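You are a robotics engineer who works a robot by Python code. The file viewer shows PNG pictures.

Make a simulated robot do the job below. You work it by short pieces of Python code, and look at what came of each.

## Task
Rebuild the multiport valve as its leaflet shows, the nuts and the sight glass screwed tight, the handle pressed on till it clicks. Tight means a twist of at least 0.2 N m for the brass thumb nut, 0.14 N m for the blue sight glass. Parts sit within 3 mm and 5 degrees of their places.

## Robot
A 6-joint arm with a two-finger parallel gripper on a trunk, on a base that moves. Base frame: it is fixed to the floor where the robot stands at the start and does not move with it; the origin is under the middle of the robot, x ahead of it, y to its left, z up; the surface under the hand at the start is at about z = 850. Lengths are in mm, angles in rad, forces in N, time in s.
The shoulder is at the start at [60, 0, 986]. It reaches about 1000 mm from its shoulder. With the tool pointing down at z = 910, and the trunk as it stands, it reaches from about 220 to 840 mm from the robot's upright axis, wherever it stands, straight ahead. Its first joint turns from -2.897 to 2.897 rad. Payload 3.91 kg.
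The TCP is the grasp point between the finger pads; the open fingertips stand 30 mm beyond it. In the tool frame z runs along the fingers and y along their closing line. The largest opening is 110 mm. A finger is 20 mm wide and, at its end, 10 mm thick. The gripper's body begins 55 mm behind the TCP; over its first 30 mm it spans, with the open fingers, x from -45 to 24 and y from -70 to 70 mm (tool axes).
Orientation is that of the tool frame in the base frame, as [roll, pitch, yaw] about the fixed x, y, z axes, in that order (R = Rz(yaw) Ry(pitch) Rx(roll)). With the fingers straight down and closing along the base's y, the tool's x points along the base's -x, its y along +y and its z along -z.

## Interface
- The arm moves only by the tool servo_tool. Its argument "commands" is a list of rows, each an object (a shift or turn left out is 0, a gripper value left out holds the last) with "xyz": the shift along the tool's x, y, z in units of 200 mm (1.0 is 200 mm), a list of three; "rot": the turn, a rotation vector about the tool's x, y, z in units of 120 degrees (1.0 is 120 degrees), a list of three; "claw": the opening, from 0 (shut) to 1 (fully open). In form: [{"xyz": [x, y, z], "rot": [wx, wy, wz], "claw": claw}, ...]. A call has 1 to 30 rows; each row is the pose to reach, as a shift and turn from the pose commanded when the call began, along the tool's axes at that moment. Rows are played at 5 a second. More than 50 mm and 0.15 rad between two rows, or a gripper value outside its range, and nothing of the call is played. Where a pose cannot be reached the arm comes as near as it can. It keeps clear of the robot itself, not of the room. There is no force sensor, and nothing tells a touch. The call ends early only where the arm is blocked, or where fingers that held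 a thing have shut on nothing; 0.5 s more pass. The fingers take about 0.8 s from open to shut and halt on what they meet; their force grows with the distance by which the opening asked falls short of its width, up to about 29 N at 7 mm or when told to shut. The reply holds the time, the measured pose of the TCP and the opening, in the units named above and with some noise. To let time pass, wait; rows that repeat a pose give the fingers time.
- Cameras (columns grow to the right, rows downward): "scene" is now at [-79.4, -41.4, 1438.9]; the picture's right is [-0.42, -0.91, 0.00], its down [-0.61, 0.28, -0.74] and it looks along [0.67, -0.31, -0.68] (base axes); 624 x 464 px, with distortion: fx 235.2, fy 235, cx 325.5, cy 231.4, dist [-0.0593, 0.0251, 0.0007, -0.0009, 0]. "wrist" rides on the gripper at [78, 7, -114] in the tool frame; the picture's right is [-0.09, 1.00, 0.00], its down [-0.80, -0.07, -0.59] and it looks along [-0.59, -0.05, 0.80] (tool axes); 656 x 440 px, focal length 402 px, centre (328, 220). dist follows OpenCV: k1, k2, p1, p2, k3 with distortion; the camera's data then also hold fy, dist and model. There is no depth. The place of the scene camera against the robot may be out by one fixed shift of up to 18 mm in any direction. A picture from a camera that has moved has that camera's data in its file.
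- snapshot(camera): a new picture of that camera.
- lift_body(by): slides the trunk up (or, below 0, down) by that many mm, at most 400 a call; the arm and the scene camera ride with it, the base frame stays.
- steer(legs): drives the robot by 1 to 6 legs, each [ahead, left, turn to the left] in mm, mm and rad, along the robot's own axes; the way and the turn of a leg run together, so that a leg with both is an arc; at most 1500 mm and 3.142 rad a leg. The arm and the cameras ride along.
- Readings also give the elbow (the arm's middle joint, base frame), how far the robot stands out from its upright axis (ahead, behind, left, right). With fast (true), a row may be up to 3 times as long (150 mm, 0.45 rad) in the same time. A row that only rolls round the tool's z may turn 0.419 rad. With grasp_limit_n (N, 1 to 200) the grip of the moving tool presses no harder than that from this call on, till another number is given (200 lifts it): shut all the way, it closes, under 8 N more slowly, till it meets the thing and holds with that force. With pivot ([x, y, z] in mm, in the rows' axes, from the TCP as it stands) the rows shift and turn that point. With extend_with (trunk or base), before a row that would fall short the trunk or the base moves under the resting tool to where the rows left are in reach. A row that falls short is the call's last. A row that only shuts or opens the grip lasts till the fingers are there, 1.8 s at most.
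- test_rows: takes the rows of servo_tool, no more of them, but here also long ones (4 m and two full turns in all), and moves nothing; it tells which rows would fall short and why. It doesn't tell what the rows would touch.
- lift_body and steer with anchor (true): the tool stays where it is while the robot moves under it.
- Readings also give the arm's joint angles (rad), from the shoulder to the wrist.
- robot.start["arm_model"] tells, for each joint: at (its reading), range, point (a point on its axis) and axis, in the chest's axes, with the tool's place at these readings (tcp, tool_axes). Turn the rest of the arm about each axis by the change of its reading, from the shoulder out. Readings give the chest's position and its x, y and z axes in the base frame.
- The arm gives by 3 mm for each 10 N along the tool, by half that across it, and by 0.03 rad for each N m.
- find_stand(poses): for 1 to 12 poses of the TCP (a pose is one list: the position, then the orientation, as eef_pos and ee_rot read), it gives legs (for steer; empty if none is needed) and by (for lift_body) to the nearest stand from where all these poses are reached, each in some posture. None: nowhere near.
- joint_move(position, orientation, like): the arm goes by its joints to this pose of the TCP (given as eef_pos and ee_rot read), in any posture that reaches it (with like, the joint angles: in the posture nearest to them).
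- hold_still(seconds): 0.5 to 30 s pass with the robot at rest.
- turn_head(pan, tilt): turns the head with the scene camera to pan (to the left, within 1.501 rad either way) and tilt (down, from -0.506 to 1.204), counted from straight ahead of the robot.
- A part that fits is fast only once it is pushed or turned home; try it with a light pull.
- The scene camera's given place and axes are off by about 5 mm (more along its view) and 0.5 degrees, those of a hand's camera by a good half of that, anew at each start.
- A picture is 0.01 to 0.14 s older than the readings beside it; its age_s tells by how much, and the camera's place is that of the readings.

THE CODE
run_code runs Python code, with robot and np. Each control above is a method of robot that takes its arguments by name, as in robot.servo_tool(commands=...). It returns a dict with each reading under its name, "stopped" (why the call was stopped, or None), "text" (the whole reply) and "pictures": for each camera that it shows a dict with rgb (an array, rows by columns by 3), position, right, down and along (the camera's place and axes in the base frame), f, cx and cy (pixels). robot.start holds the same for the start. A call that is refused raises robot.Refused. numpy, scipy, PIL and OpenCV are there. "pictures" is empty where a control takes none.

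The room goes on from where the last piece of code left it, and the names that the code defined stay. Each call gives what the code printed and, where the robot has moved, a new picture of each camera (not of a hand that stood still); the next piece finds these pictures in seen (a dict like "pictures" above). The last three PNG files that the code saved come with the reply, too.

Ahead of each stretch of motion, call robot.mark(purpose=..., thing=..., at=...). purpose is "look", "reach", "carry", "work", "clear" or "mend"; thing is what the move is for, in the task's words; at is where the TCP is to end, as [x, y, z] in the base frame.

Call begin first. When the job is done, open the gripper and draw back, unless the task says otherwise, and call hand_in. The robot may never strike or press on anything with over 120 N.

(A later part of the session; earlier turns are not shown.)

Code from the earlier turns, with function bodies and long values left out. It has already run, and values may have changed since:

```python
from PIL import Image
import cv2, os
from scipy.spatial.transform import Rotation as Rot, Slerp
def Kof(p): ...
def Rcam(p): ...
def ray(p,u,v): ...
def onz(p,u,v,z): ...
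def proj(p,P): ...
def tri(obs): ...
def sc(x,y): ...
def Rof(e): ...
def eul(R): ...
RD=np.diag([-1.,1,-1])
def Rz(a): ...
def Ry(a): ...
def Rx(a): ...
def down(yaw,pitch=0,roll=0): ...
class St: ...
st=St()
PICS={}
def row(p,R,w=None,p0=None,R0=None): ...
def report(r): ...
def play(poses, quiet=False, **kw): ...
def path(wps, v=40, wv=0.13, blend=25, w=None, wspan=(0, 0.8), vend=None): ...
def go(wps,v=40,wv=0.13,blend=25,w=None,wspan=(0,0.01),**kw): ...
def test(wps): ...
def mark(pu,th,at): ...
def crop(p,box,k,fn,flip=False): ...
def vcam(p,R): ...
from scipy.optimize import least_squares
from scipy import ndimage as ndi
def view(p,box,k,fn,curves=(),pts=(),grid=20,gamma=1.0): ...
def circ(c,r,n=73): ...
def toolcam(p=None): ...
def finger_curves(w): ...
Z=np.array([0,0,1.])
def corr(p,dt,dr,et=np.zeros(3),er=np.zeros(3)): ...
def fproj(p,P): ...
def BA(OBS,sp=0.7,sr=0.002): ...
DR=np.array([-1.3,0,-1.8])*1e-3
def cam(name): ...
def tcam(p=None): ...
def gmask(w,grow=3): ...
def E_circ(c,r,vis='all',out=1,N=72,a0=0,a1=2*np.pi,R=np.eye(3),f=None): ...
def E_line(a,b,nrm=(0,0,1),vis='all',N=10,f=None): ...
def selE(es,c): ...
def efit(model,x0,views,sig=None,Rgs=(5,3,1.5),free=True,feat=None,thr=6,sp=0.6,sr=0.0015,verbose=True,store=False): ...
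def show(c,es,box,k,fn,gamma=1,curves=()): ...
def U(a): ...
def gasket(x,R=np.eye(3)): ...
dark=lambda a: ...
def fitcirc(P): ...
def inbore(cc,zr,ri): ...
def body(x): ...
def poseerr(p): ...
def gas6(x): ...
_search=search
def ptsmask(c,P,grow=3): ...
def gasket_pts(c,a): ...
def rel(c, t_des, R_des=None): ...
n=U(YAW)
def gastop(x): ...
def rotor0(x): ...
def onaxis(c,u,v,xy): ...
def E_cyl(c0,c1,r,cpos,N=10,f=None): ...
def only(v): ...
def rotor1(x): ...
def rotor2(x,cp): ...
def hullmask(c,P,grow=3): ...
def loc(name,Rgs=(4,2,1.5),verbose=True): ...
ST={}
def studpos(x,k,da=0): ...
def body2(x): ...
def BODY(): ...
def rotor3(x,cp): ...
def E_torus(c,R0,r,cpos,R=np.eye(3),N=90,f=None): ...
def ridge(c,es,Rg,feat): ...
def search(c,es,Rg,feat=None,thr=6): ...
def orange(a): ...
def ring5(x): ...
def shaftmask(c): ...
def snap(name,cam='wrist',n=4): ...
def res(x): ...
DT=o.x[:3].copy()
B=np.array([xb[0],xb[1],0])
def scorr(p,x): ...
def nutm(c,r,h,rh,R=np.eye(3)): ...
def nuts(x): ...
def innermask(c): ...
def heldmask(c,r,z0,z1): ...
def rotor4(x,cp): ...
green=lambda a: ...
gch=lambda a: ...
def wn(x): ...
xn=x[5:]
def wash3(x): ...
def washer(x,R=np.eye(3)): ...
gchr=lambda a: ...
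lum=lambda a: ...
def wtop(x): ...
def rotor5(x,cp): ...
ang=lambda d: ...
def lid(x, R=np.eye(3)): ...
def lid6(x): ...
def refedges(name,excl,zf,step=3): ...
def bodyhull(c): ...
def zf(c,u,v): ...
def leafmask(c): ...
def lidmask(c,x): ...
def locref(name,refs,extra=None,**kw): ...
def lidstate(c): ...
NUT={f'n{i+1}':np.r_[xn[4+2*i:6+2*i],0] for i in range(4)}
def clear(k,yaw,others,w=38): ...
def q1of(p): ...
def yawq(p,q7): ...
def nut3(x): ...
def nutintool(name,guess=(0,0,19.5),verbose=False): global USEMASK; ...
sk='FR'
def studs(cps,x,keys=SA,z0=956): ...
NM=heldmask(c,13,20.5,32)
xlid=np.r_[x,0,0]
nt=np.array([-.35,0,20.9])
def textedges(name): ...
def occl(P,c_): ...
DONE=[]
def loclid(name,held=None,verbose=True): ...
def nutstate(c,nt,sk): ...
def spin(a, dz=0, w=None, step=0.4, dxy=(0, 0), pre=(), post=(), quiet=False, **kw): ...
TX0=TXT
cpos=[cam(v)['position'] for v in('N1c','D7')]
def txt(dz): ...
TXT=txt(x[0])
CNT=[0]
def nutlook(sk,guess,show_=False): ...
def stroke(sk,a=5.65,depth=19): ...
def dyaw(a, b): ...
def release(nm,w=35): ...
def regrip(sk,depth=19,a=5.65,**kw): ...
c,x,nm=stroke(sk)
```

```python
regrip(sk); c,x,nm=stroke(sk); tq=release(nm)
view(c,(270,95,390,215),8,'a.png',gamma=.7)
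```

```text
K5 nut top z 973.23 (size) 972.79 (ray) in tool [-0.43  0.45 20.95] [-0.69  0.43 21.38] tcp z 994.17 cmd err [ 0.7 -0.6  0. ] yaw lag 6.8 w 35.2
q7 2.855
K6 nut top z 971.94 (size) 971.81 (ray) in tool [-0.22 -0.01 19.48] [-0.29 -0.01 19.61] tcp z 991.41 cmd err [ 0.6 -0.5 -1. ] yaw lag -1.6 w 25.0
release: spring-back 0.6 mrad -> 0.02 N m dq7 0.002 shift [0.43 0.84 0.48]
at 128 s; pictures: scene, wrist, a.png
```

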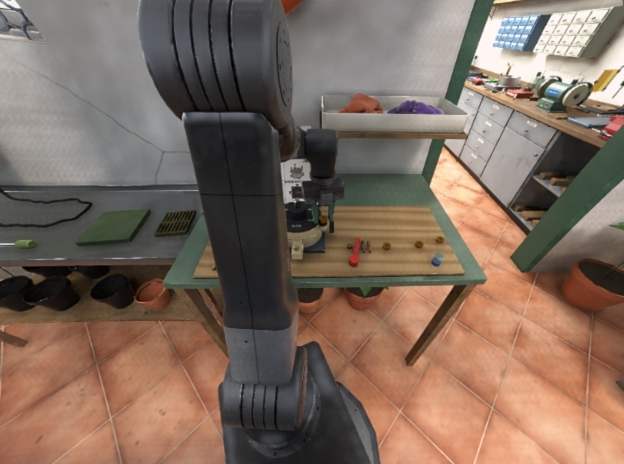

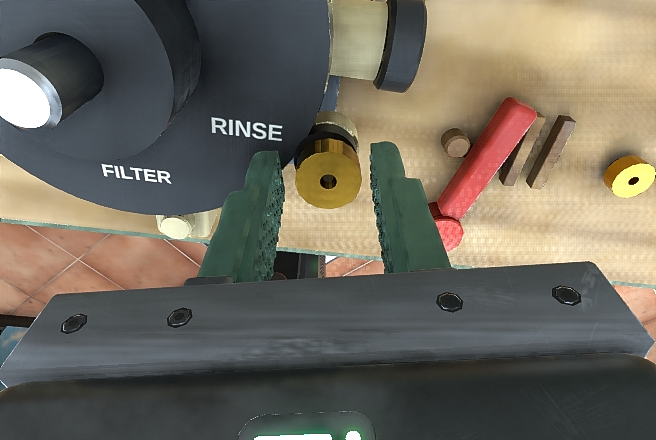

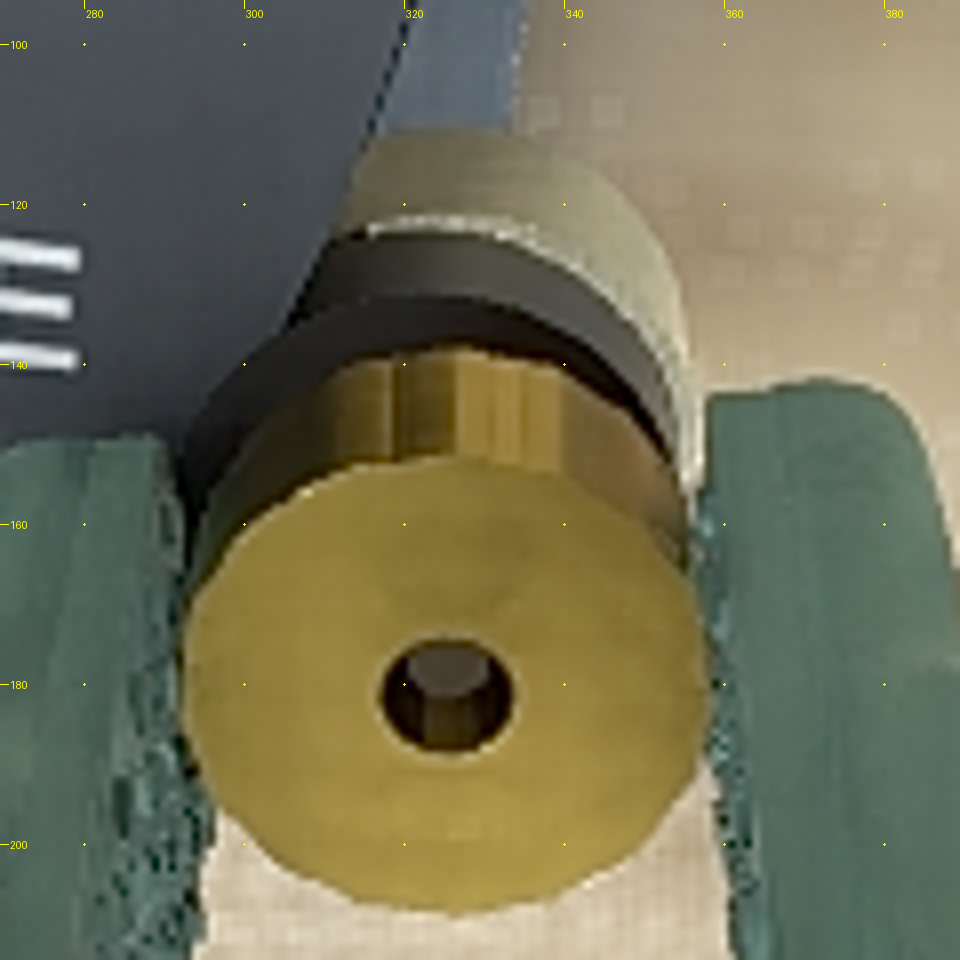

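```python
regrip(sk); c,x,nm=stroke(sk); tq=release(nm)
view(c,(270,95,390,215),8,'a.png',gamma=.7)
```

```text
K7 nut top z 972.44 (size) 971.95 (ray) in tool [-0.37 -0.76 20.17] [-0.66 -0.8  20.66] tcp z 992.61 cmd err [ 0.1 -1.5  0.2] yaw lag 4.9 w 35.3
q7 2.854
K8 nut top z 971.53 (size) 971.38 (ray) in tool [ 0.05  0.04 19.62] [-0.04  0.03 19.78] tcp z 991.16 cmd err [ 0.3 -1.2 -0.1] yaw lag -0.4 w 24.6
release: spring-back -0.5 mrad -> -0.02 N m dq7 -0.001 shift [0.3  0.78 0.52]
at 137 s; pictures: scene, wrist, a.png
```

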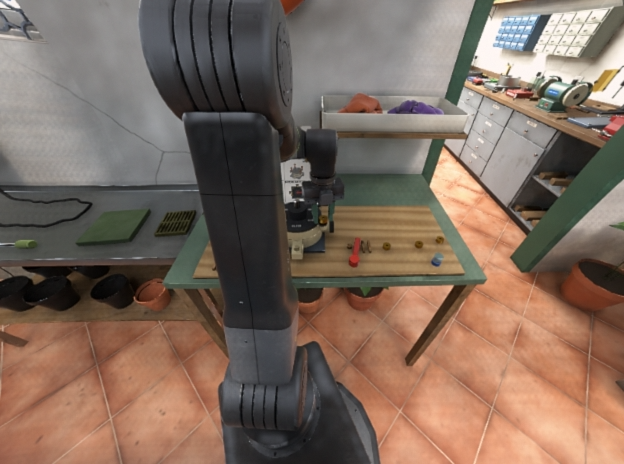

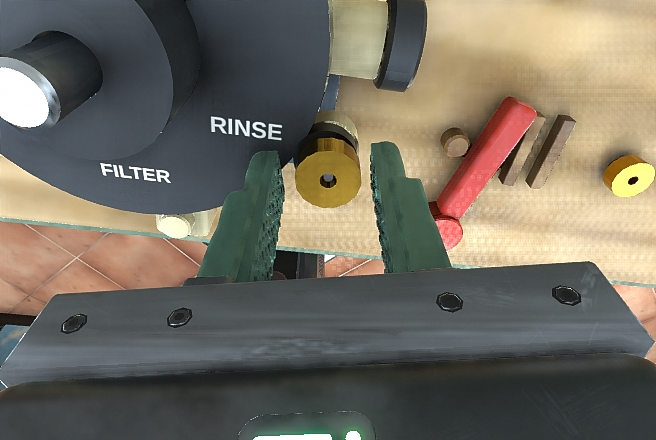

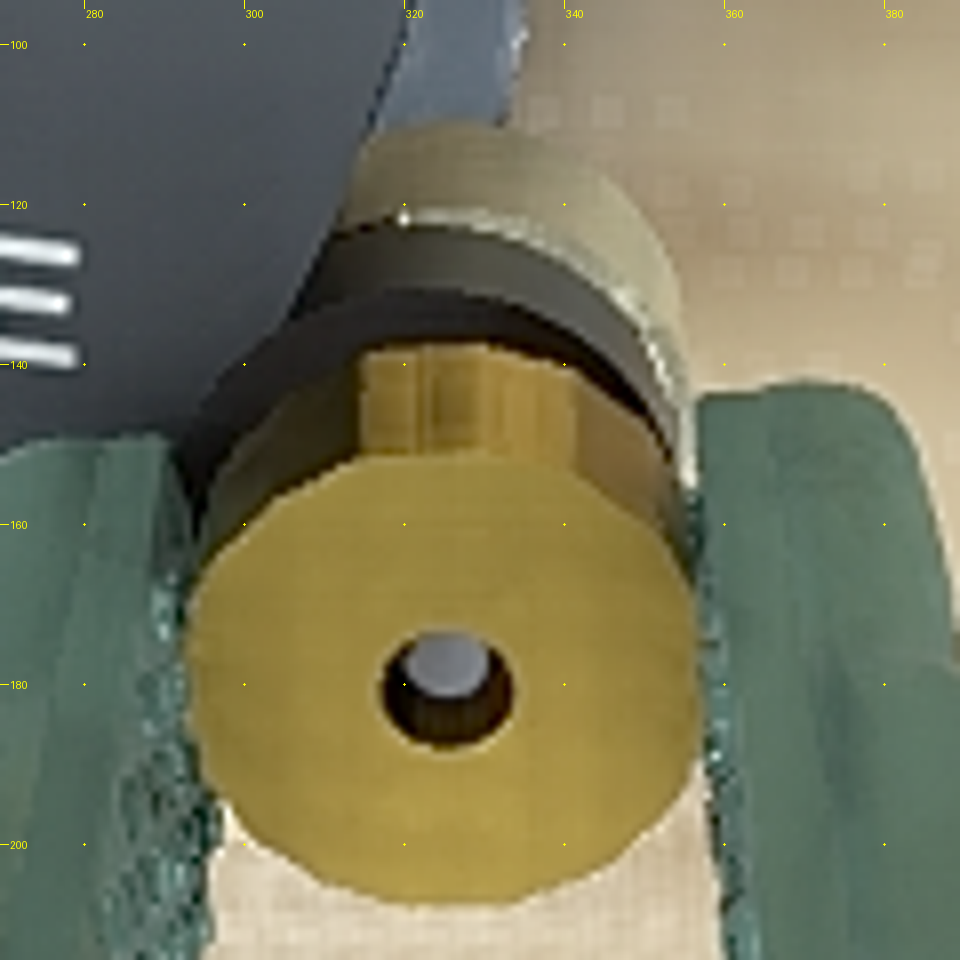

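```python
def rectify(name,z,sk_,R=16,k=14):
    c=cam(name); g=(np.arange(2*R*k)+.5)/k-R; X,Y=np.meshgrid(g,-g); P=np.c_[X.ravel()+ST[sk_][0],Y.ravel()+ST[sk_][1],np.full(X.size,z)]
    uv=fproj(c,P).astype(np.float32).reshape(len(g),len(g),2); im=cv2.remap(c['rgb'],uv[...,0],uv[...,1],cv2.INTER_CUBIC)
    im=np.ascontiguousarray((255*(im/255.)**.7).astype(np.uint8)); cv2.putText(im,name,(5,20),0,.7,(255,0,0),2); return im
def facets(name,x):
    c=tcam(PICS[name]); e=E_circ(x,xn[1],N=240,R=RD); i,uv,nr=_search(c,[e],1.5,None,3)
    P=np.array([onz(c,u,v,x[2]) for u,v in uv])-x; a=np.arctan2(P[:,1],P[:,0]); r_=np.hypot(P[:,0],P[:,1]); out={}
    for N in(10,12,14,16,18,20,24):
        A=np.c_[np.ones_like(a),np.cos(a),np.sin(a),np.cos(2*a),np.sin(2*a),np.cos(N*a),np.sin(N*a)]
        s_=least_squares(lambda s_:A@s_-r_,np.r_[13,np.zeros(6)],loss='soft_l1',f_scale=.08).x; out[N]=(round(float(np.hypot(*s_[5:])),3),round(float(np.degrees(np.arctan2(s_[6],s_[5])/N)),1))
    return out
for v in['N1g','N1i','K1','K2','K3','K4','K4r','K5','K6','K6r','K7','K8','K8r']:
    x=nutintool(v); c=loclid(v,hullmask(tcam(),np.vstack([circ(x,13),circ(x+[0,0,11],13)])),verbose=False); P=c['t']+c['Rt']@x; Q=onaxis(c,*fproj(c,P)[0],ST[sk][:2])
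    print(v,Q[2].round(2),P[2].round(2),facets(v,x))
Image.fromarray(np.vstack([np.hstack([rectify(v,971.5,sk) for v in r_]) for r_ in(['K4r','K6r','K8r'],['K5','K7','K8'])])).save('a.png')
```

```text
N1g 975.5 975.45 {10: (0.052, -13.5), 12: (0.125, -9.0), 14: (0.038, -0.7), 16: (0.1, 1.6), 18: (0.073, -0.2), 20: (0.033, 2.2), 24: (0.005, -4.8)}
N1i 974.52 974.33 {10: (0.018, -14.4), 12: (0.061, -8.6), 14: (0.063, -3.3), 16: (0.083, -1.2), 18: (0.072, -1.6), 20: (0.027, -4.9), 24: (0.021, 5.4)}
K1 974.6 975.03 {10: (0.057, -0.6), 12: (0.062, -14.3), 14: (0.036, 7.6), 16: (0.122, 7.2), 18: (0.008, -9.6), 20: (0.024, -2.5), 24: (0.006, -5.2)}
K2 973.57 973.49 {10: (0.057, -10.9), 12: (0.031, -8.6), 14: (0.076, 8.6), 16: (0.096, 6.6), 18: (0.021, 2.2), 20: (0.051, -2.3), 24: (0.017, -7.3)}
K3 973.7 974.26 {10: (0.046, 0.4), 12: (0.032, 13.6), 14: (0.008, -5.7), 16: (0.074, -6.1), 18: (0.035, 5.2), 20: (0.019, -8.7), 24: (0.009, -3.4)}
K4 972.82 972.78 {10: (0.044, 3.6), 12: (0.036, 0.4), 14: (0.093, -6.7), 16: (0.091, -7.2), 18: (0.014, 5.8), 20: (0.048, 3.5), 24: (0.016, 5.1)}
K4r 972.69 973.12 {10: (0.056, 2.7), 12: (0.032, -5.6), 14: (0.038, -4.2), 16: (0.079, -6.9), 18: (0.031, 2.9), 20: (0.034, 5.2), 24: (0.018, 4.3)}
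K5 972.79 973.23 {10: (0.056, 2.0), 12: (0.036, -0.9), 14: (0.031, -10.5), 16: (0.094, 2.9), 18: (0.03, 6.5), 20: (0.029, -5.8), 24: (0.011, 5.8)}
K6 971.81 971.93 {10: (0.012, -11.7), 12: (0.036, -12.5), 14: (0.04, 6.0), 16: (0.089, 3.6), 18: (0.044, 2.9), 20: (0.025, -5.4), 24: (0.019, 0.4)}
K6r 971.82 972.02 {10: (0.011, -5.3), 12: (0.003, -6.1), 14: (0.025, 11.3), 16: (0.083, 2.9), 18: (0.033, 7.7), 20: (0.005, 1.8), 24: (0.017, -4.2)}
K7 971.95 972.44 {10: (0.017, 9.8), 12: (0.014, -6.6), 14: (0.029, 4.9), 16: (0.092, 10.0), 18: (0.029, 9.0), 20: (0.015, -2.5), 24: (0.021, 4.2)}
K8 971.38 971.53 {10: (0.049, -14.8), 12: (0.033, -3.8), 14: (0.028, -9.4), 16: (0.094, -10.6), 18: (0.068, -8.6), 20: (0.037, -0.1), 24: (0.015, 7.0)}
K8r 971.37 971.37 {10: (0.011, 4.9), 12: (0.027, -12.1), 14: (0.039, -0.5), 16: (0.081, -10.2), 18: (0.05, -7.2), 20: (0.044, 1.4), 24: (0.015, -0.0)}
at 137 s; pictures: a.png
```

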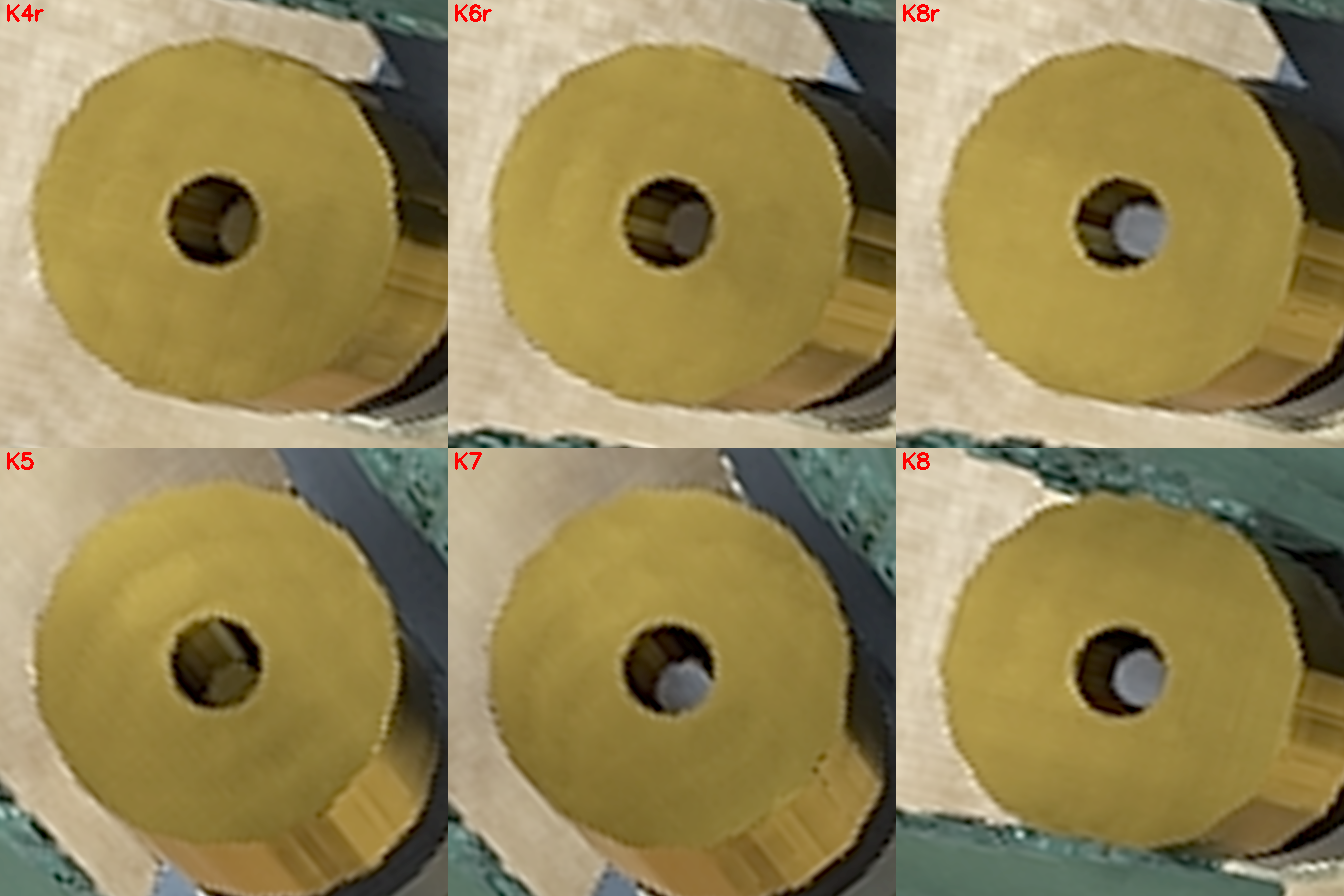

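```python
def phase(name,x=None):
    x=nutintool(name) if x is None else x; a,ph=facets(name,x)[16]; M=cam(name)['Rt']; d=M@U(np.radians(ph))
    return a,ph,round(ang(d)%22.5,1)
spin(-.59,quiet=True); c,x,nm0=nutlook(sk,(0,0,19))
play([(st.p,st.R,0)],grasp_limit_n=200); c,x,nm1=nutlook(sk,(0,0,19))
spin(.59,step=.2); c,x,nm=nutlook(sk,(0,0,19)); tq=release(nm)
for v in('K6r','K7','K8r',nm0,nm1,nm,nm+'r'): print(v,phase(v))
```

```text
K9 nut top z 971.04 (size) 971.20 (ray) in tool [-1.36  0.11 20.59] [-1.26  0.12 20.43] tcp z 991.62 cmd err [ 1.3 -0.4  0.4] yaw lag 1.3 w 35.4
t 138.9 pos [426.7, -264.7, 990.7] err [ 0.2 -0.1 -0.6] rerr [-0.001  0.001  0.001] w 23.9 q [0.478, 0.45, 0.0, 1.559, -0.002, 1.133, 2.264] 
K10 nut top z 971.34 (size) 971.23 (ray) in tool [-0.81  0.02 19.81] [-0.88  0.01 19.93] tcp z 991.16 cmd err [ 1.  -0.7 -0.1] yaw lag 1.5 w 23.9
t 140.1 pos [426.0, -264.2, 991.1] err [-0.5  0.4 -0.2] rerr [-0.001  0.004  0.002] w 24.8 q [0.48, 0.449, 0.0, 1.56, -0.003, 1.134, 2.852] 
K11 nut top z 971.48 (size) 971.39 (ray) in tool [ 0.07 -0.02 20.19] [ 0.01 -0.02 20.29] tcp z 991.68 cmd err [ 0.2 -1.2  0.4] yaw lag 3.3 w 24.8
release: spring-back 1.4 mrad -> 0.05 N m dq7 0.001 shift [-0.49  1.79  0.66]
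K6r (0.083, 2.9, np.float64(8.5))
K7 (0.092, 10.0, np.float64(10.5))
K8r (0.081, -10.2, np.float64(21.7))
K9 (0.1, 1.2, np.float64(21.7))
K10 (0.074, 2.1, np.float64(20.8))
K11 (0.082, -2.6, np.float64(14.3))
K11r (0.077, -3.0, np.float64(14.6))
at 141 s; pictures: scene, wrist
```

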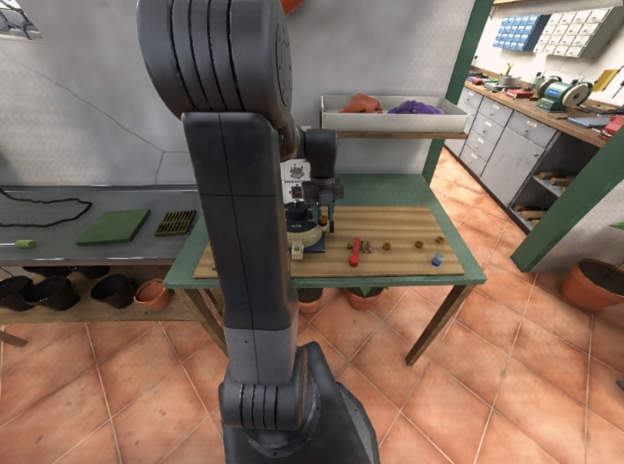

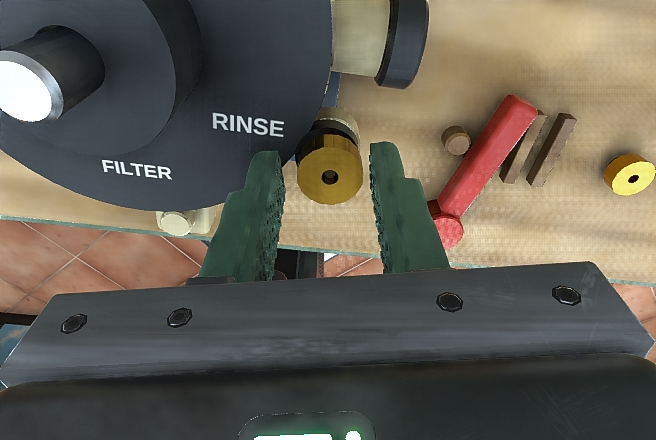

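```python
def unwrap(name,sk_,z1,a0,a1,k=6):
    c=cam(name); A,Zz=np.meshgrid(np.radians(np.arange(a0,a1,1/k)),np.linspace(z1,z1-11,80)); P=np.c_[ST[sk_][0]+12.8*np.cos(A.ravel()),ST[sk_][1]+12.8*np.sin(A.ravel()),Zz.ravel()]
    uv=fproj(c,P).astype(np.float32).reshape(*A.shape,2); im=cv2.remap(c['rgb'],uv[...,0],uv[...,1],cv2.INTER_CUBIC); im=np.ascontiguousarray((255*(im/255.)**.7).astype(np.uint8)); cv2.putText(im,name,(5,20),0,.7,(255,0,0),2); return im
snap('K11s',n=12); PICS['K11s']['e']=None; del PICS['K11s']['e']
for v in('K11r','K11s'): loclid(v,NM,False)
Image.fromarray(np.vstack([unwrap(v,sk,971.4,-90,60) for v in('K6r','K8','K8r','K9','K10','K11','K11s')])).save('a.png')
def enh(v):
    im=rectify(v,971.4,sk).astype(float); g=im[...,1]; m=ndi.median_filter(g,61); o=np.clip(128+(g-m)*14,0,255).astype(np.uint8); return o
Image.fromarray(np.vstack([np.hstack([enh(v) for v in r_]) for r_ in(['K8','K8r','K9'],['K10','K11','K11s'])])).save('b.png')
Image.fromarray(np.vstack([PICS[v]['rgb'][135:165,270:380] for v in('K6','K8','K10','K11')])).resize((1100,1200),Image.BICUBIC).save('c.png')
```

```text
at 141 s; pictures: a.png, b.png, c.png
```

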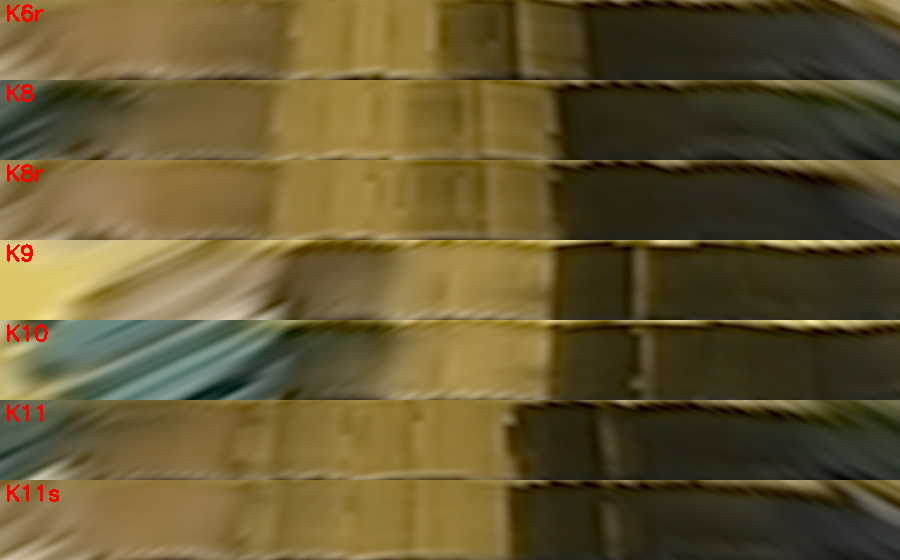

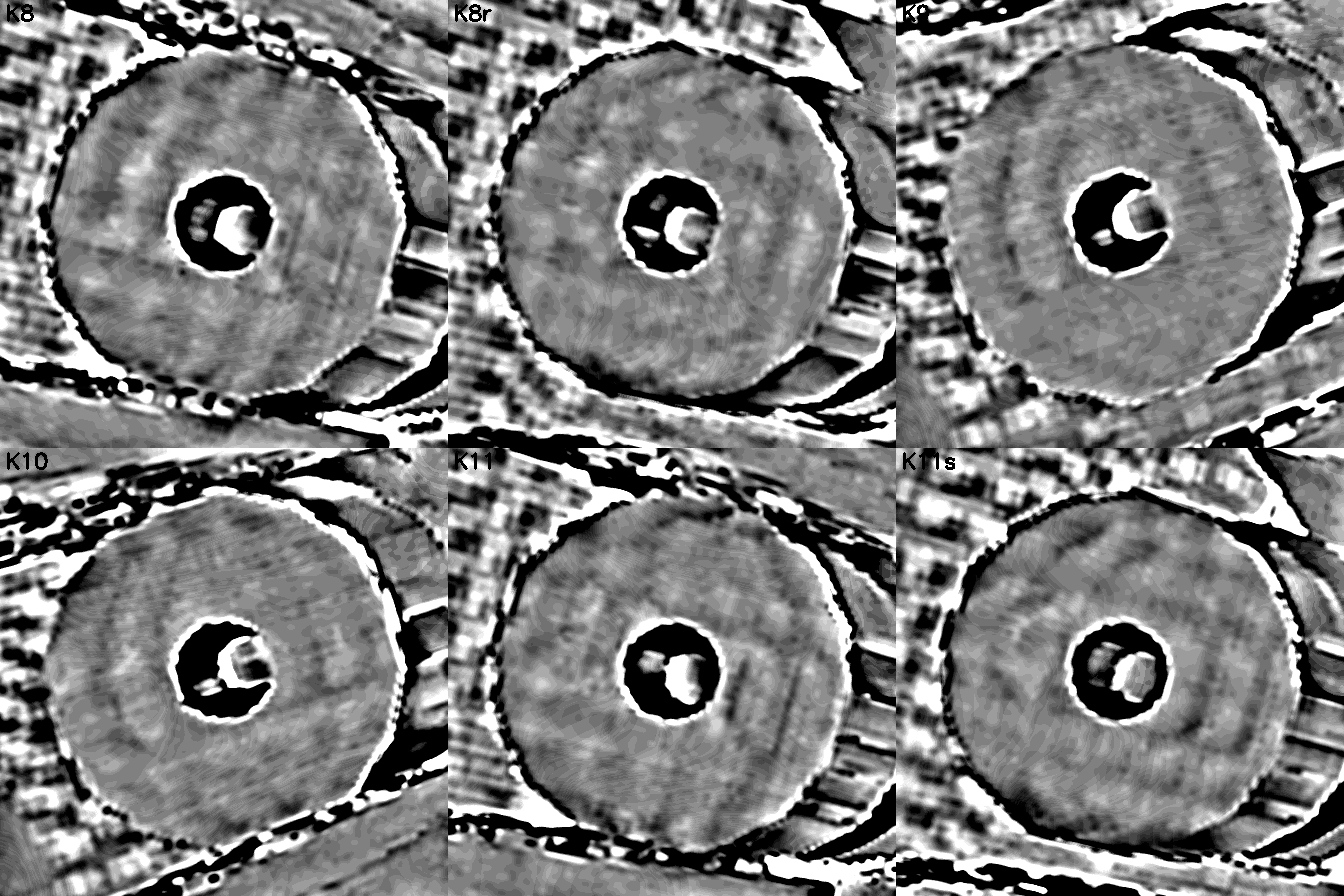

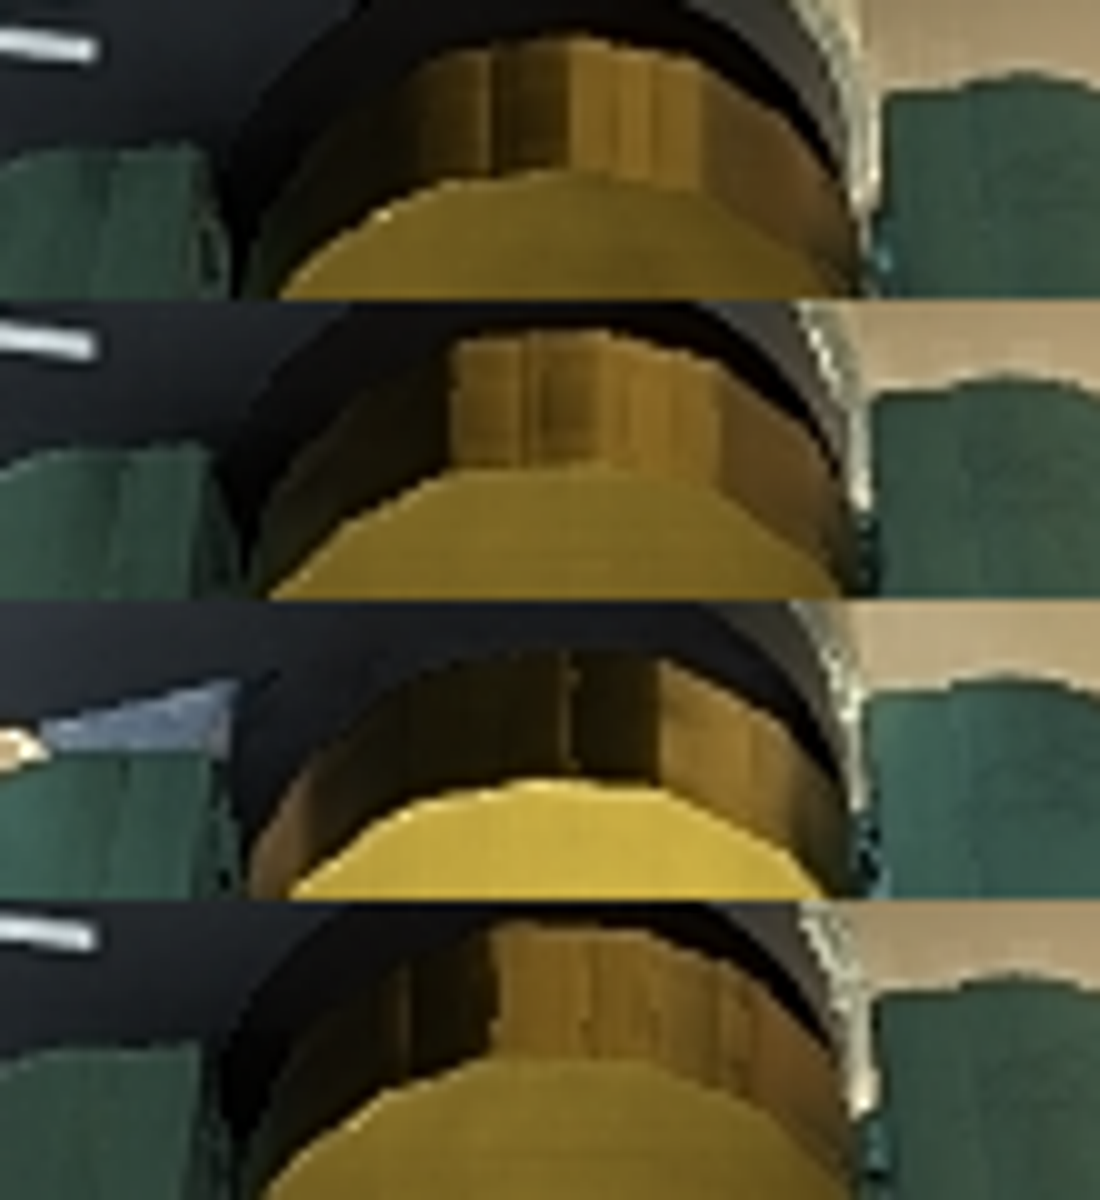

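```python
x=nutintool('K11s'); print(x)
d=st.R@np.r_[x[:2]*.8,0]
spin(-.2,step=.1,dxy=d[:2],quiet=True)
play([(st.p,st.R,0)]); c,x,nm1=nutlook(sk,(0,0,19))
spin(.2,step=.2); c,x,nm=nutlook(sk,(0,0,19)); tq=release(nm)
for v in('K11s',nm1,nm,nm+'r'): print(v,phase(v))
loclid(nm+'r',NM,False)
Image.fromarray(np.vstack([unwrap(v,sk,971.4,-90,60) for v in('K11s',nm1,nm,nm+'r')])).save('a.png')
```

```text
[ 0.887  1.696 20.9  ]
t 142.7 pos [426.7, -266.4, 992.1] err [-0.2 -0.3  0.8] rerr [ 0.003  0.002 -0.001] w 24.8 q [0.483, 0.449, 0.0, 1.559, 0.0, 1.136, 2.651] 
K12 nut top z 971.43 (size) 971.34 (ray) in tool [ 0.51  0.01 20.39] [ 0.46  0.   20.48] tcp z 991.82 cmd err [-0.7  0.3  0.6] yaw lag -1.2 w 24.8
t 143.5 pos [427.4, -265.4, 992.8] err [0.5 0.7 1.5] rerr [ 0.007 -0.     0.001] w 24.8 q [0.485, 0.45, 0.0, 1.555, 0.005, 1.138, 2.845] 
K13 nut top z 971.50 (size) 971.44 (ray) in tool [-0.29 -0.07 20.61] [-0.33 -0.07 20.67] tcp z 992.11 cmd err [0.  0.  0.8] yaw lag 1.1 w 24.8
release: spring-back 3.8 mrad -> 0.13 N m dq7 0.006 shift [ 0.69 -1.16  0.19]
K11s (0.077, -2.9, np.float64(14.5))
K12 (0.11, 9.4, np.float64(13.6))
K13 (0.071, -3.1, np.float64(14.8))
K13r (0.072, -2.8, np.float64(14.2))
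at 144 s; pictures: scene, wrist, a.png
```

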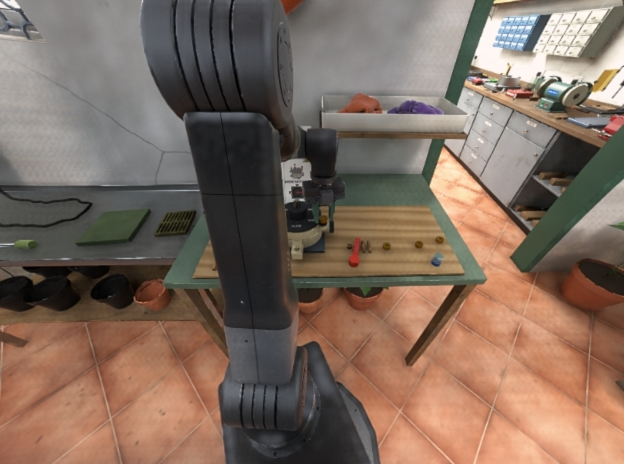

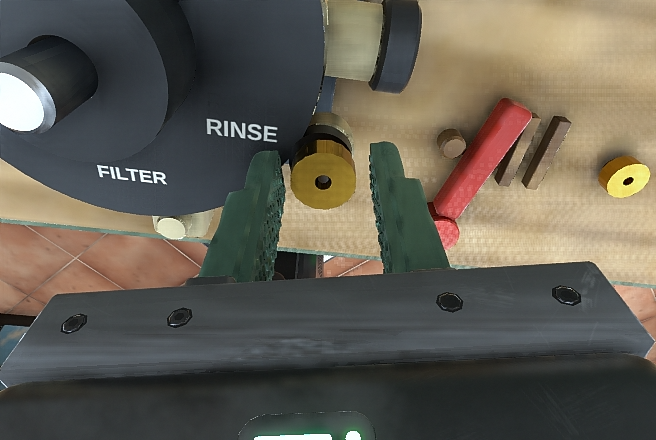

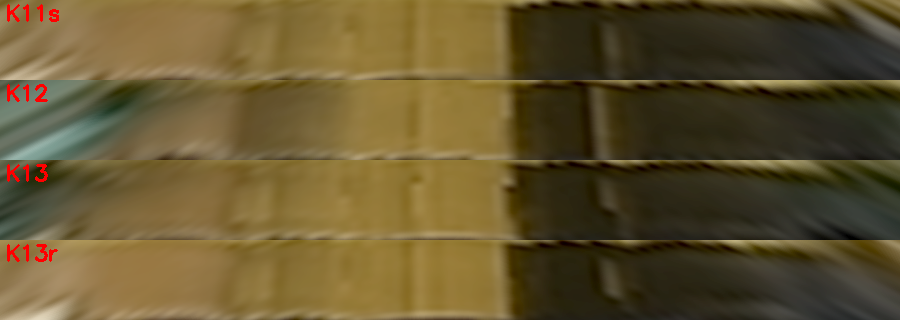

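```python
DONE.append('FR')
def curyaw():
    q=st.last['joint angles']; y0=-(q[0]+q[6]); y=np.arctan2(-st.R[1,0],-st.R[0,0]); return y+2*np.pi*np.round((y0-y)/(2*np.pi))
def travel(pts,yaw1,last_straight=True,**kw):
    P=[st.p]+[np.array(q[0],float) for q in pts]; T=np.array([np.linalg.norm(P[i+1]-P[i])/pts[i][1] for i in range(len(pts))])
    if last_straight: T[-1]=0
    f=np.cumsum(T)/T.sum(); y0=curyaw(); assert np.abs(np.diff(np.r_[0,f])*(yaw1-y0)).max()<3
    return go([(q[0],down(y0+(yaw1-y0)*fi),q[1]) for q,fi in zip(pts,f)],wv=.145,**kw)
def fetch(k,zup,yaw):
    mark('reach','brass thumb nut',NUT[k]+Z*898)
    travel([(np.r_[st.p[:2],zup],25),(NUT[k]*.85+st.p*[.15,.15,0]+Z*(zup-15),40),(NUT[k]+Z*925,35),(NUT[k]+Z*897.5,12)],yaw,w=39,wspan=(.3,.5),blend=25)
    snap(k+'g',n=3); x=nutintool(k+'g'); print('nut in tool',x); return x
def grab(k,x,sk):
    assert np.abs(x-[0,0,19.5]).max()<4.5
    d=(x-[0,0,19.5])*.85; p1=st.p+st.R@d
    play([(p1,st.R,0),(p1,st.R,0)] if np.linalg.norm(d)>.8 else [(st.p,st.R,0)],grasp_limit_n=200)
    snap(k+'h',n=3); x=nutintool(k+'h'); print('held',x); assert 23<st.last['gripper_width']<27
    return x
k='n2'; sk='BL'
x=fetch(k,1030,yawq(NUT[k],0))
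```

```text
t 148.8 pos [317.3, -440.7, 897.4] err [ 0.   1.4 -0.1] rerr [-0.001  0.003 -0.006] w 37.5 q [0.913, 0.693, 0.0, 1.48, -0.005, 0.969, 0.01] 
nut in tool [-1.405 -0.53  19.392]
at 149 s; pictures: scene, wrist
```

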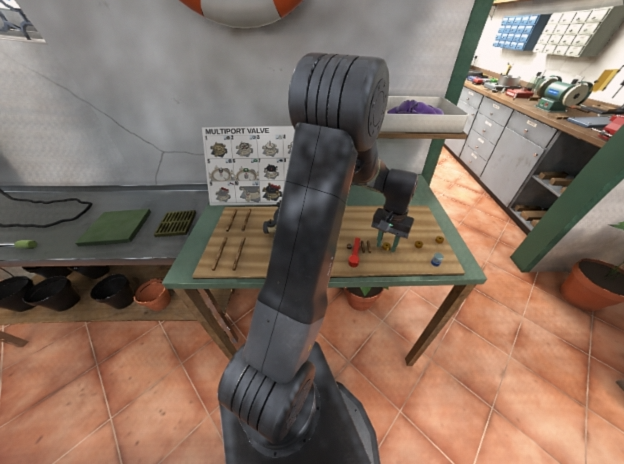

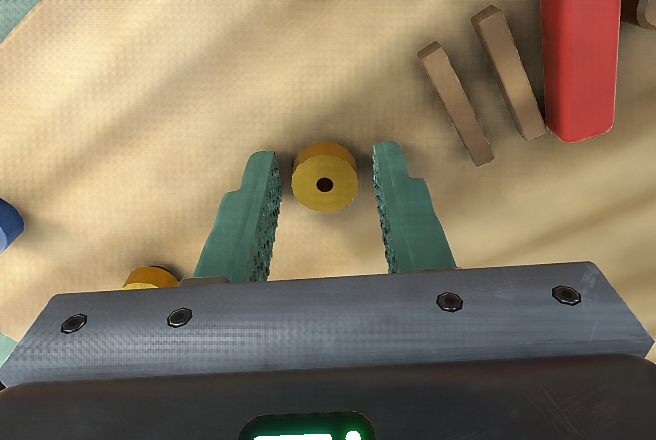

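```python
def nutmask(x): return hullmask(tcam(),np.vstack([circ(x,13),circ(x+[0,0,11],13)]))
def hover(k,sk,nt,zc):
    y=yawq(ST[sk],-2.8); tg=ST[sk]+Z*988.5-down(y)@nt
    mark('carry','brass thumb nut',tg-Z*13)
    a=st.p*[1,1,0]; b=tg*[1,1,0]
    travel([(st.p+Z*45,22),(a*.6+b*.4+Z*zc,40),(b+Z*zc,35),(tg,14)],y,blend=25)
    snap(k+'v',n=3); c=loclid(k+'v',nutmask(nt)); return c,nutstate(c,nt,sk)
nt=grab(k,x,sk)
c,nb=hover(k,sk,nt,1072)
show(c,lid6(xlid)+TXT,(0,0,656,290),2.2,'a.png',.8)
```

```text
t 149.5 pos [315.9, -442.7, 898.2] err [-1.7  0.7  0.6] rerr [0.002 0.004 0.002] w 24.6 q [0.915, 0.696, 0.0, 1.475, -0.003, 0.972, 0.0] 
held [ 0.081  0.053 19.532]
t 155.9 pos [575.2, -176.3, 1013.2] err [ 1.2 -0.7  0.7] rerr [-0.001  0.001 -0.002] w 24.6 q [0.208, 0.614, 0.0, 1.237, -0.002, 1.288, -2.796] 
t 156.6 pos [574.9, -174.9, 1007.0] err [ 0.9  0.7 -1. ] rerr [-0.001  0.001 -0.002] w 24.6 q [0.208, 0.616, 0.0, 1.246, -0.002, 1.278, -2.796] 
n2v edges 295 med 0.13 corr [ 0.15 -0.75  0.72] [0.6 1.3 1.3]
nut bottom z 972.24 off [ 0.82 -0.51] cmd err [ 0.91 -0.52 -0.26] rot err [ 0.1  2.5 -1.1]
at 157 s; pictures: scene, wrist, a.png
```

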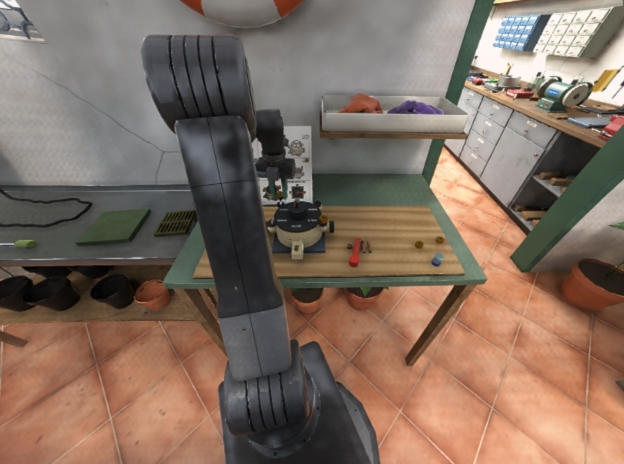

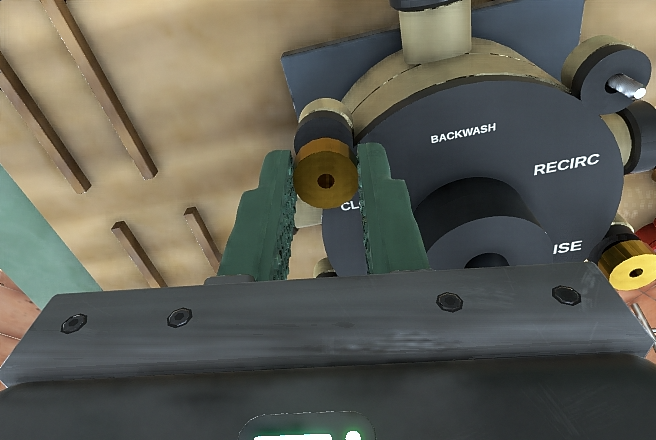

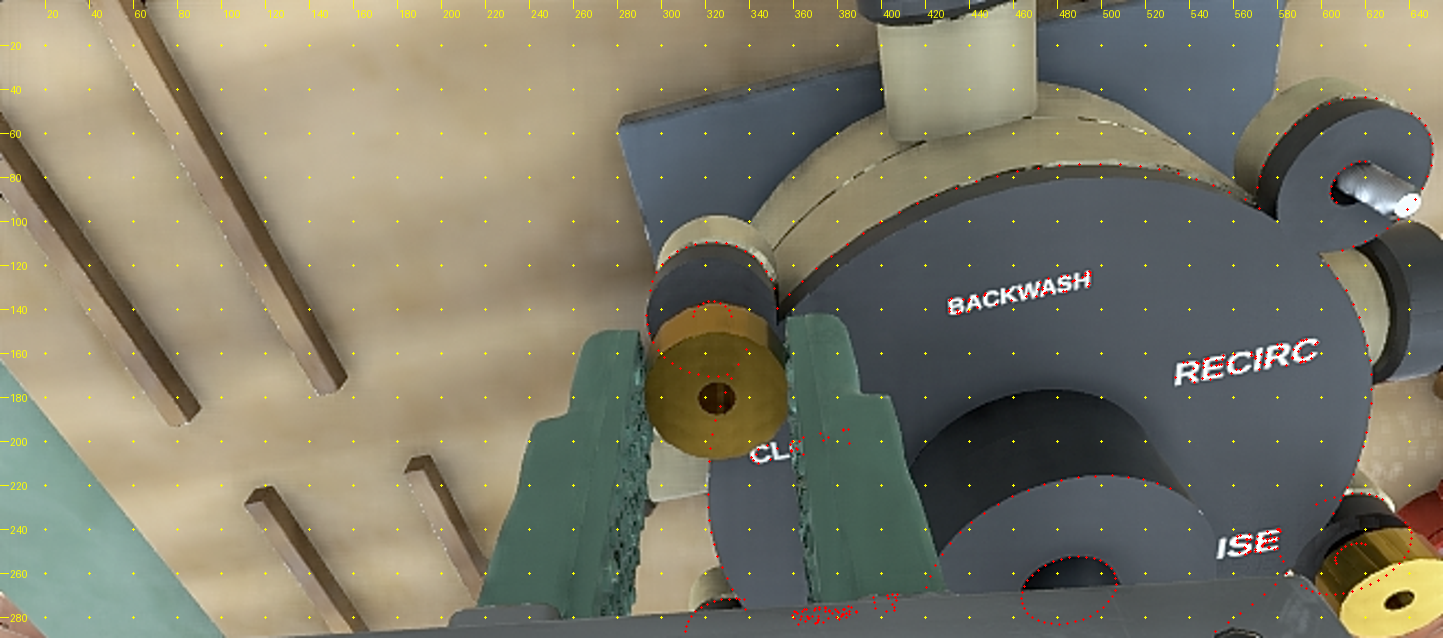

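```python
def seat(k,sk,nt,nb):
    d=(ST[sk]-nb)*[.7,.7,0]
    go([(st.p+d-Z*1.5,None,2),(st.p+d+Z*(963.5-nb[2]),None,3)],blend=.5,quiet=True)
    snap(k+'s',n=3); c=loclid(k+'s',nutmask(nt),False); nb=nutstate(c,nt,sk); x=nutintool(k+'s')
    assert nb[2]<966 and abs(x[2]-nt[2])<1.2,'not on the stud'
    go([(st.p+(ST[sk]-nb)*[.5,.5,0]+Z*(957.0-nb[2]),None,3.5)],quiet=True)
    mark('work','brass thumb nut',ST[sk]+Z*991)
    return nutlook(sk,nt)
c,x,nm=seat(k,sk,nt,nb)
c,x,nm=stroke(sk)
```

```text
nut bottom z 963.48 off [0.2  0.62] cmd err [ 0.78  0.33 -0.28] rot err [-1.8  0.1 -1.1]
K14 nut top z 975.52 (size) 974.78 (ray) in tool [ 0.54  0.02 19.42] [ 0.11 -0.02 20.16] tcp z 994.94 cmd err [0.8 0.2 2.1] yaw lag -1.7 w 24.8
q7 2.854
K15 nut top z 974.76 (size) 973.58 (ray) in tool [ 0.51  0.   19.37] [-0.19 -0.07 20.55] tcp z 994.13 cmd err [ 0.9 -0.4  1.3] yaw lag -3.4 w 24.8
at 162 s; pictures: scene, wrist
```

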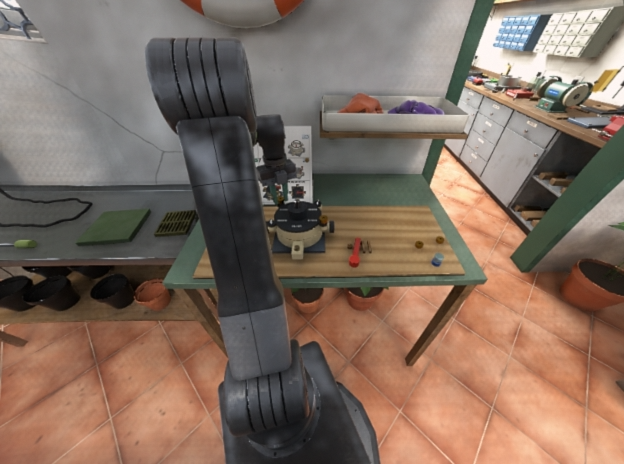

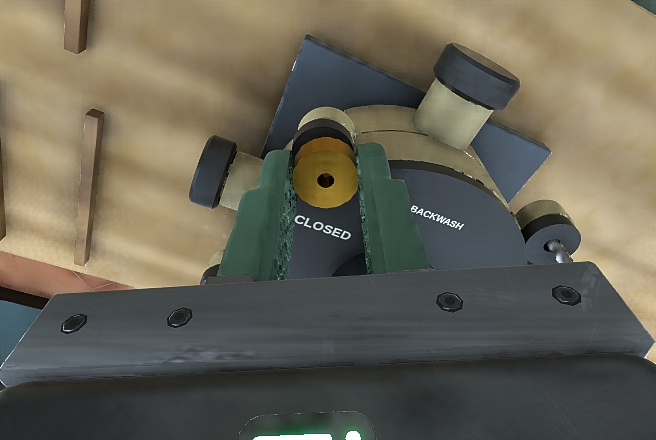

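```python
def regrip(sk,depth=19,a=5.65):
    spin(-a,pre=[{'claw':35/110}],quiet=True)
    c,x,nm=nutlook(sk,(0,0,depth)); assert np.abs(x-[0,0,depth]).max()<4.5
    d=x-[0,0,depth]; d=d*.7 if np.linalg.norm(d[:2])>1.2 or abs(d[2])>2 else d*0
    p1=st.p+st.R@d
    play(([(p1,st.R,0)] if d.any() else [])+[(p1,st.R,0)],quiet=True)
    if st.last['gripper_width']>27: st.last=robot.hold_still(seconds=.5)
for i in range(3):
    regrip(sk); c,x,nm=stroke(sk)
view(c,(270,95,390,215),6,'a.png',gamma=.7)
```

```text
K16 nut top z 974.43 (size) 973.77 (ray) in tool [ 1.45 -1.18 18.07] [ 1.06 -1.23 18.73] tcp z 992.51 cmd err [-0.6 -0.4 -0.3] yaw lag 4.3 w 34.9
q7 2.859
K17 nut top z 973.86 (size) 972.75 (ray) in tool [ 0.81  0.03 18.09] [ 0.14 -0.04 19.2 ] tcp z 991.96 cmd err [-0.5 -0.5 -1.3] yaw lag -5.6 w 24.4
K18 nut top z 973.67 (size) 972.80 (ray) in tool [ 1.3  -0.11 18.5 ] [ 0.78 -0.16 19.37] tcp z 992.17 cmd err [-1.   0.1 -1.1] yaw lag 5.3 w 34.6
q7 2.854
K19 nut top z 973.12 (size) 971.95 (ray) in tool [ 1.49  0.05 18.88] [ 0.8  -0.02 20.05] tcp z 992.00 cmd err [-1.2 -0.6 -1.2] yaw lag -2.7 w 24.4
K20 nut top z 972.72 (size) 971.90 (ray) in tool [-0.23  1.01 20.29] [-0.71  0.97 21.11] tcp z 993.00 cmd err [ 0.8  0.2 -0.2] yaw lag 0.8 w 34.4
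q7 2.852
K21 nut top z 972.22 (size) 970.99 (ray) in tool [-0.25  0.03 20.57] [-0.99 -0.04 21.81] tcp z 992.80 cmd err [ 0.4 -0.5 -0.4] yaw lag 0.8 w 24.6
at 188 s; pictures: scene, wrist, a.png
```

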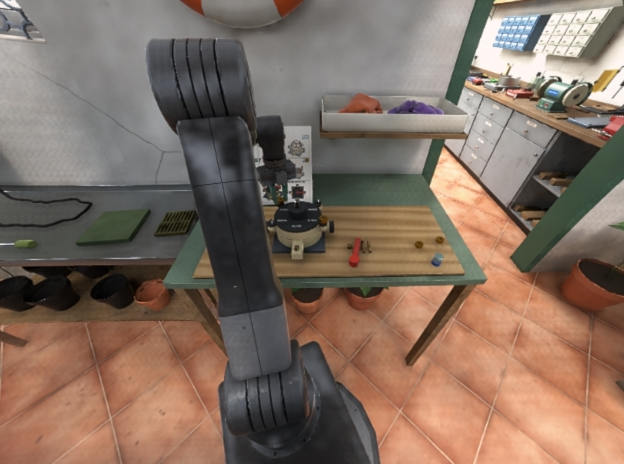

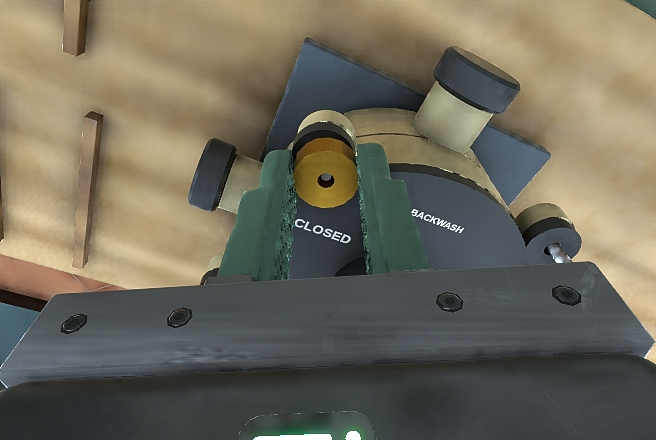

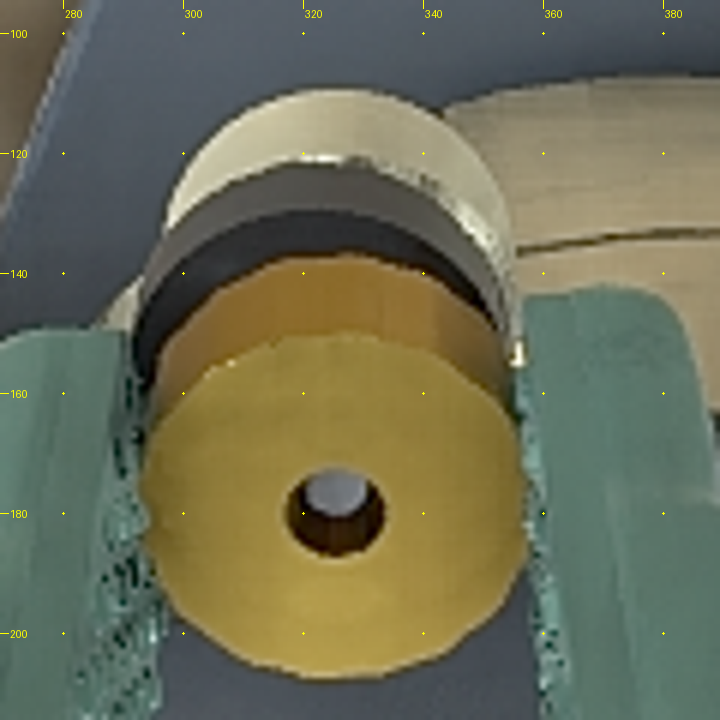

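```python
def finish(sk,a=5.0):
    regrip(sk,a=a); c,x,n0=stroke(sk,a-.2); c,x,n1=stroke(sk,.2)
    tq=release(n1); loclid(n1+'r',nutmask(x),False)
    for v in(n0,n1,n1+'r'): print(v,phase(v))
    a0=int(ang(c['position']-ST[sk]))
    Image.fromarray(np.vstack([unwrap(v,sk,971.4,a0-75,a0+75) for v in(n0,n1,n1+'r')])).save('a.png')
    Image.fromarray(np.hstack([rectify(v,971.4,sk) for v in(n0,n1,n1+'r')])).save('b.png')
finish(sk)
```

```text
K22 nut top z 972.15 (size) 971.35 (ray) in tool [ 0.17 -1.13 21.11] [-0.3  -1.18 21.91] tcp z 993.26 cmd err [-1. -1.  0.] yaw lag 6.7 w 35.6
q7 2.648
K23 nut top z 971.86 (size) 970.67 (ray) in tool [-0.33  0.02 19.39] [-1.04 -0.05 20.58] tcp z 991.25 cmd err [-0.1 -0.6 -0.2] yaw lag 6.4 w 24.6
q7 2.85
K24 nut top z 971.63 (size) 970.57 (ray) in tool [-0.63 -0.03 19.51] [-1.27 -0.1  20.58] tcp z 991.14 cmd err [ 0.1 -0.7 -0.3] yaw lag 4.8 w 25.0
release: spring-back 4.2 mrad -> 0.14 N m dq7 0.004 shift [0.23 0.32 0.41]
K23 (0.105, 7.6, np.float64(9.0))
K24 (0.081, -5.3, np.float64(10.4))
K24r (0.078, -2.7, np.float64(7.6))
at 197 s; pictures: scene, wrist, a.png, b.png
```

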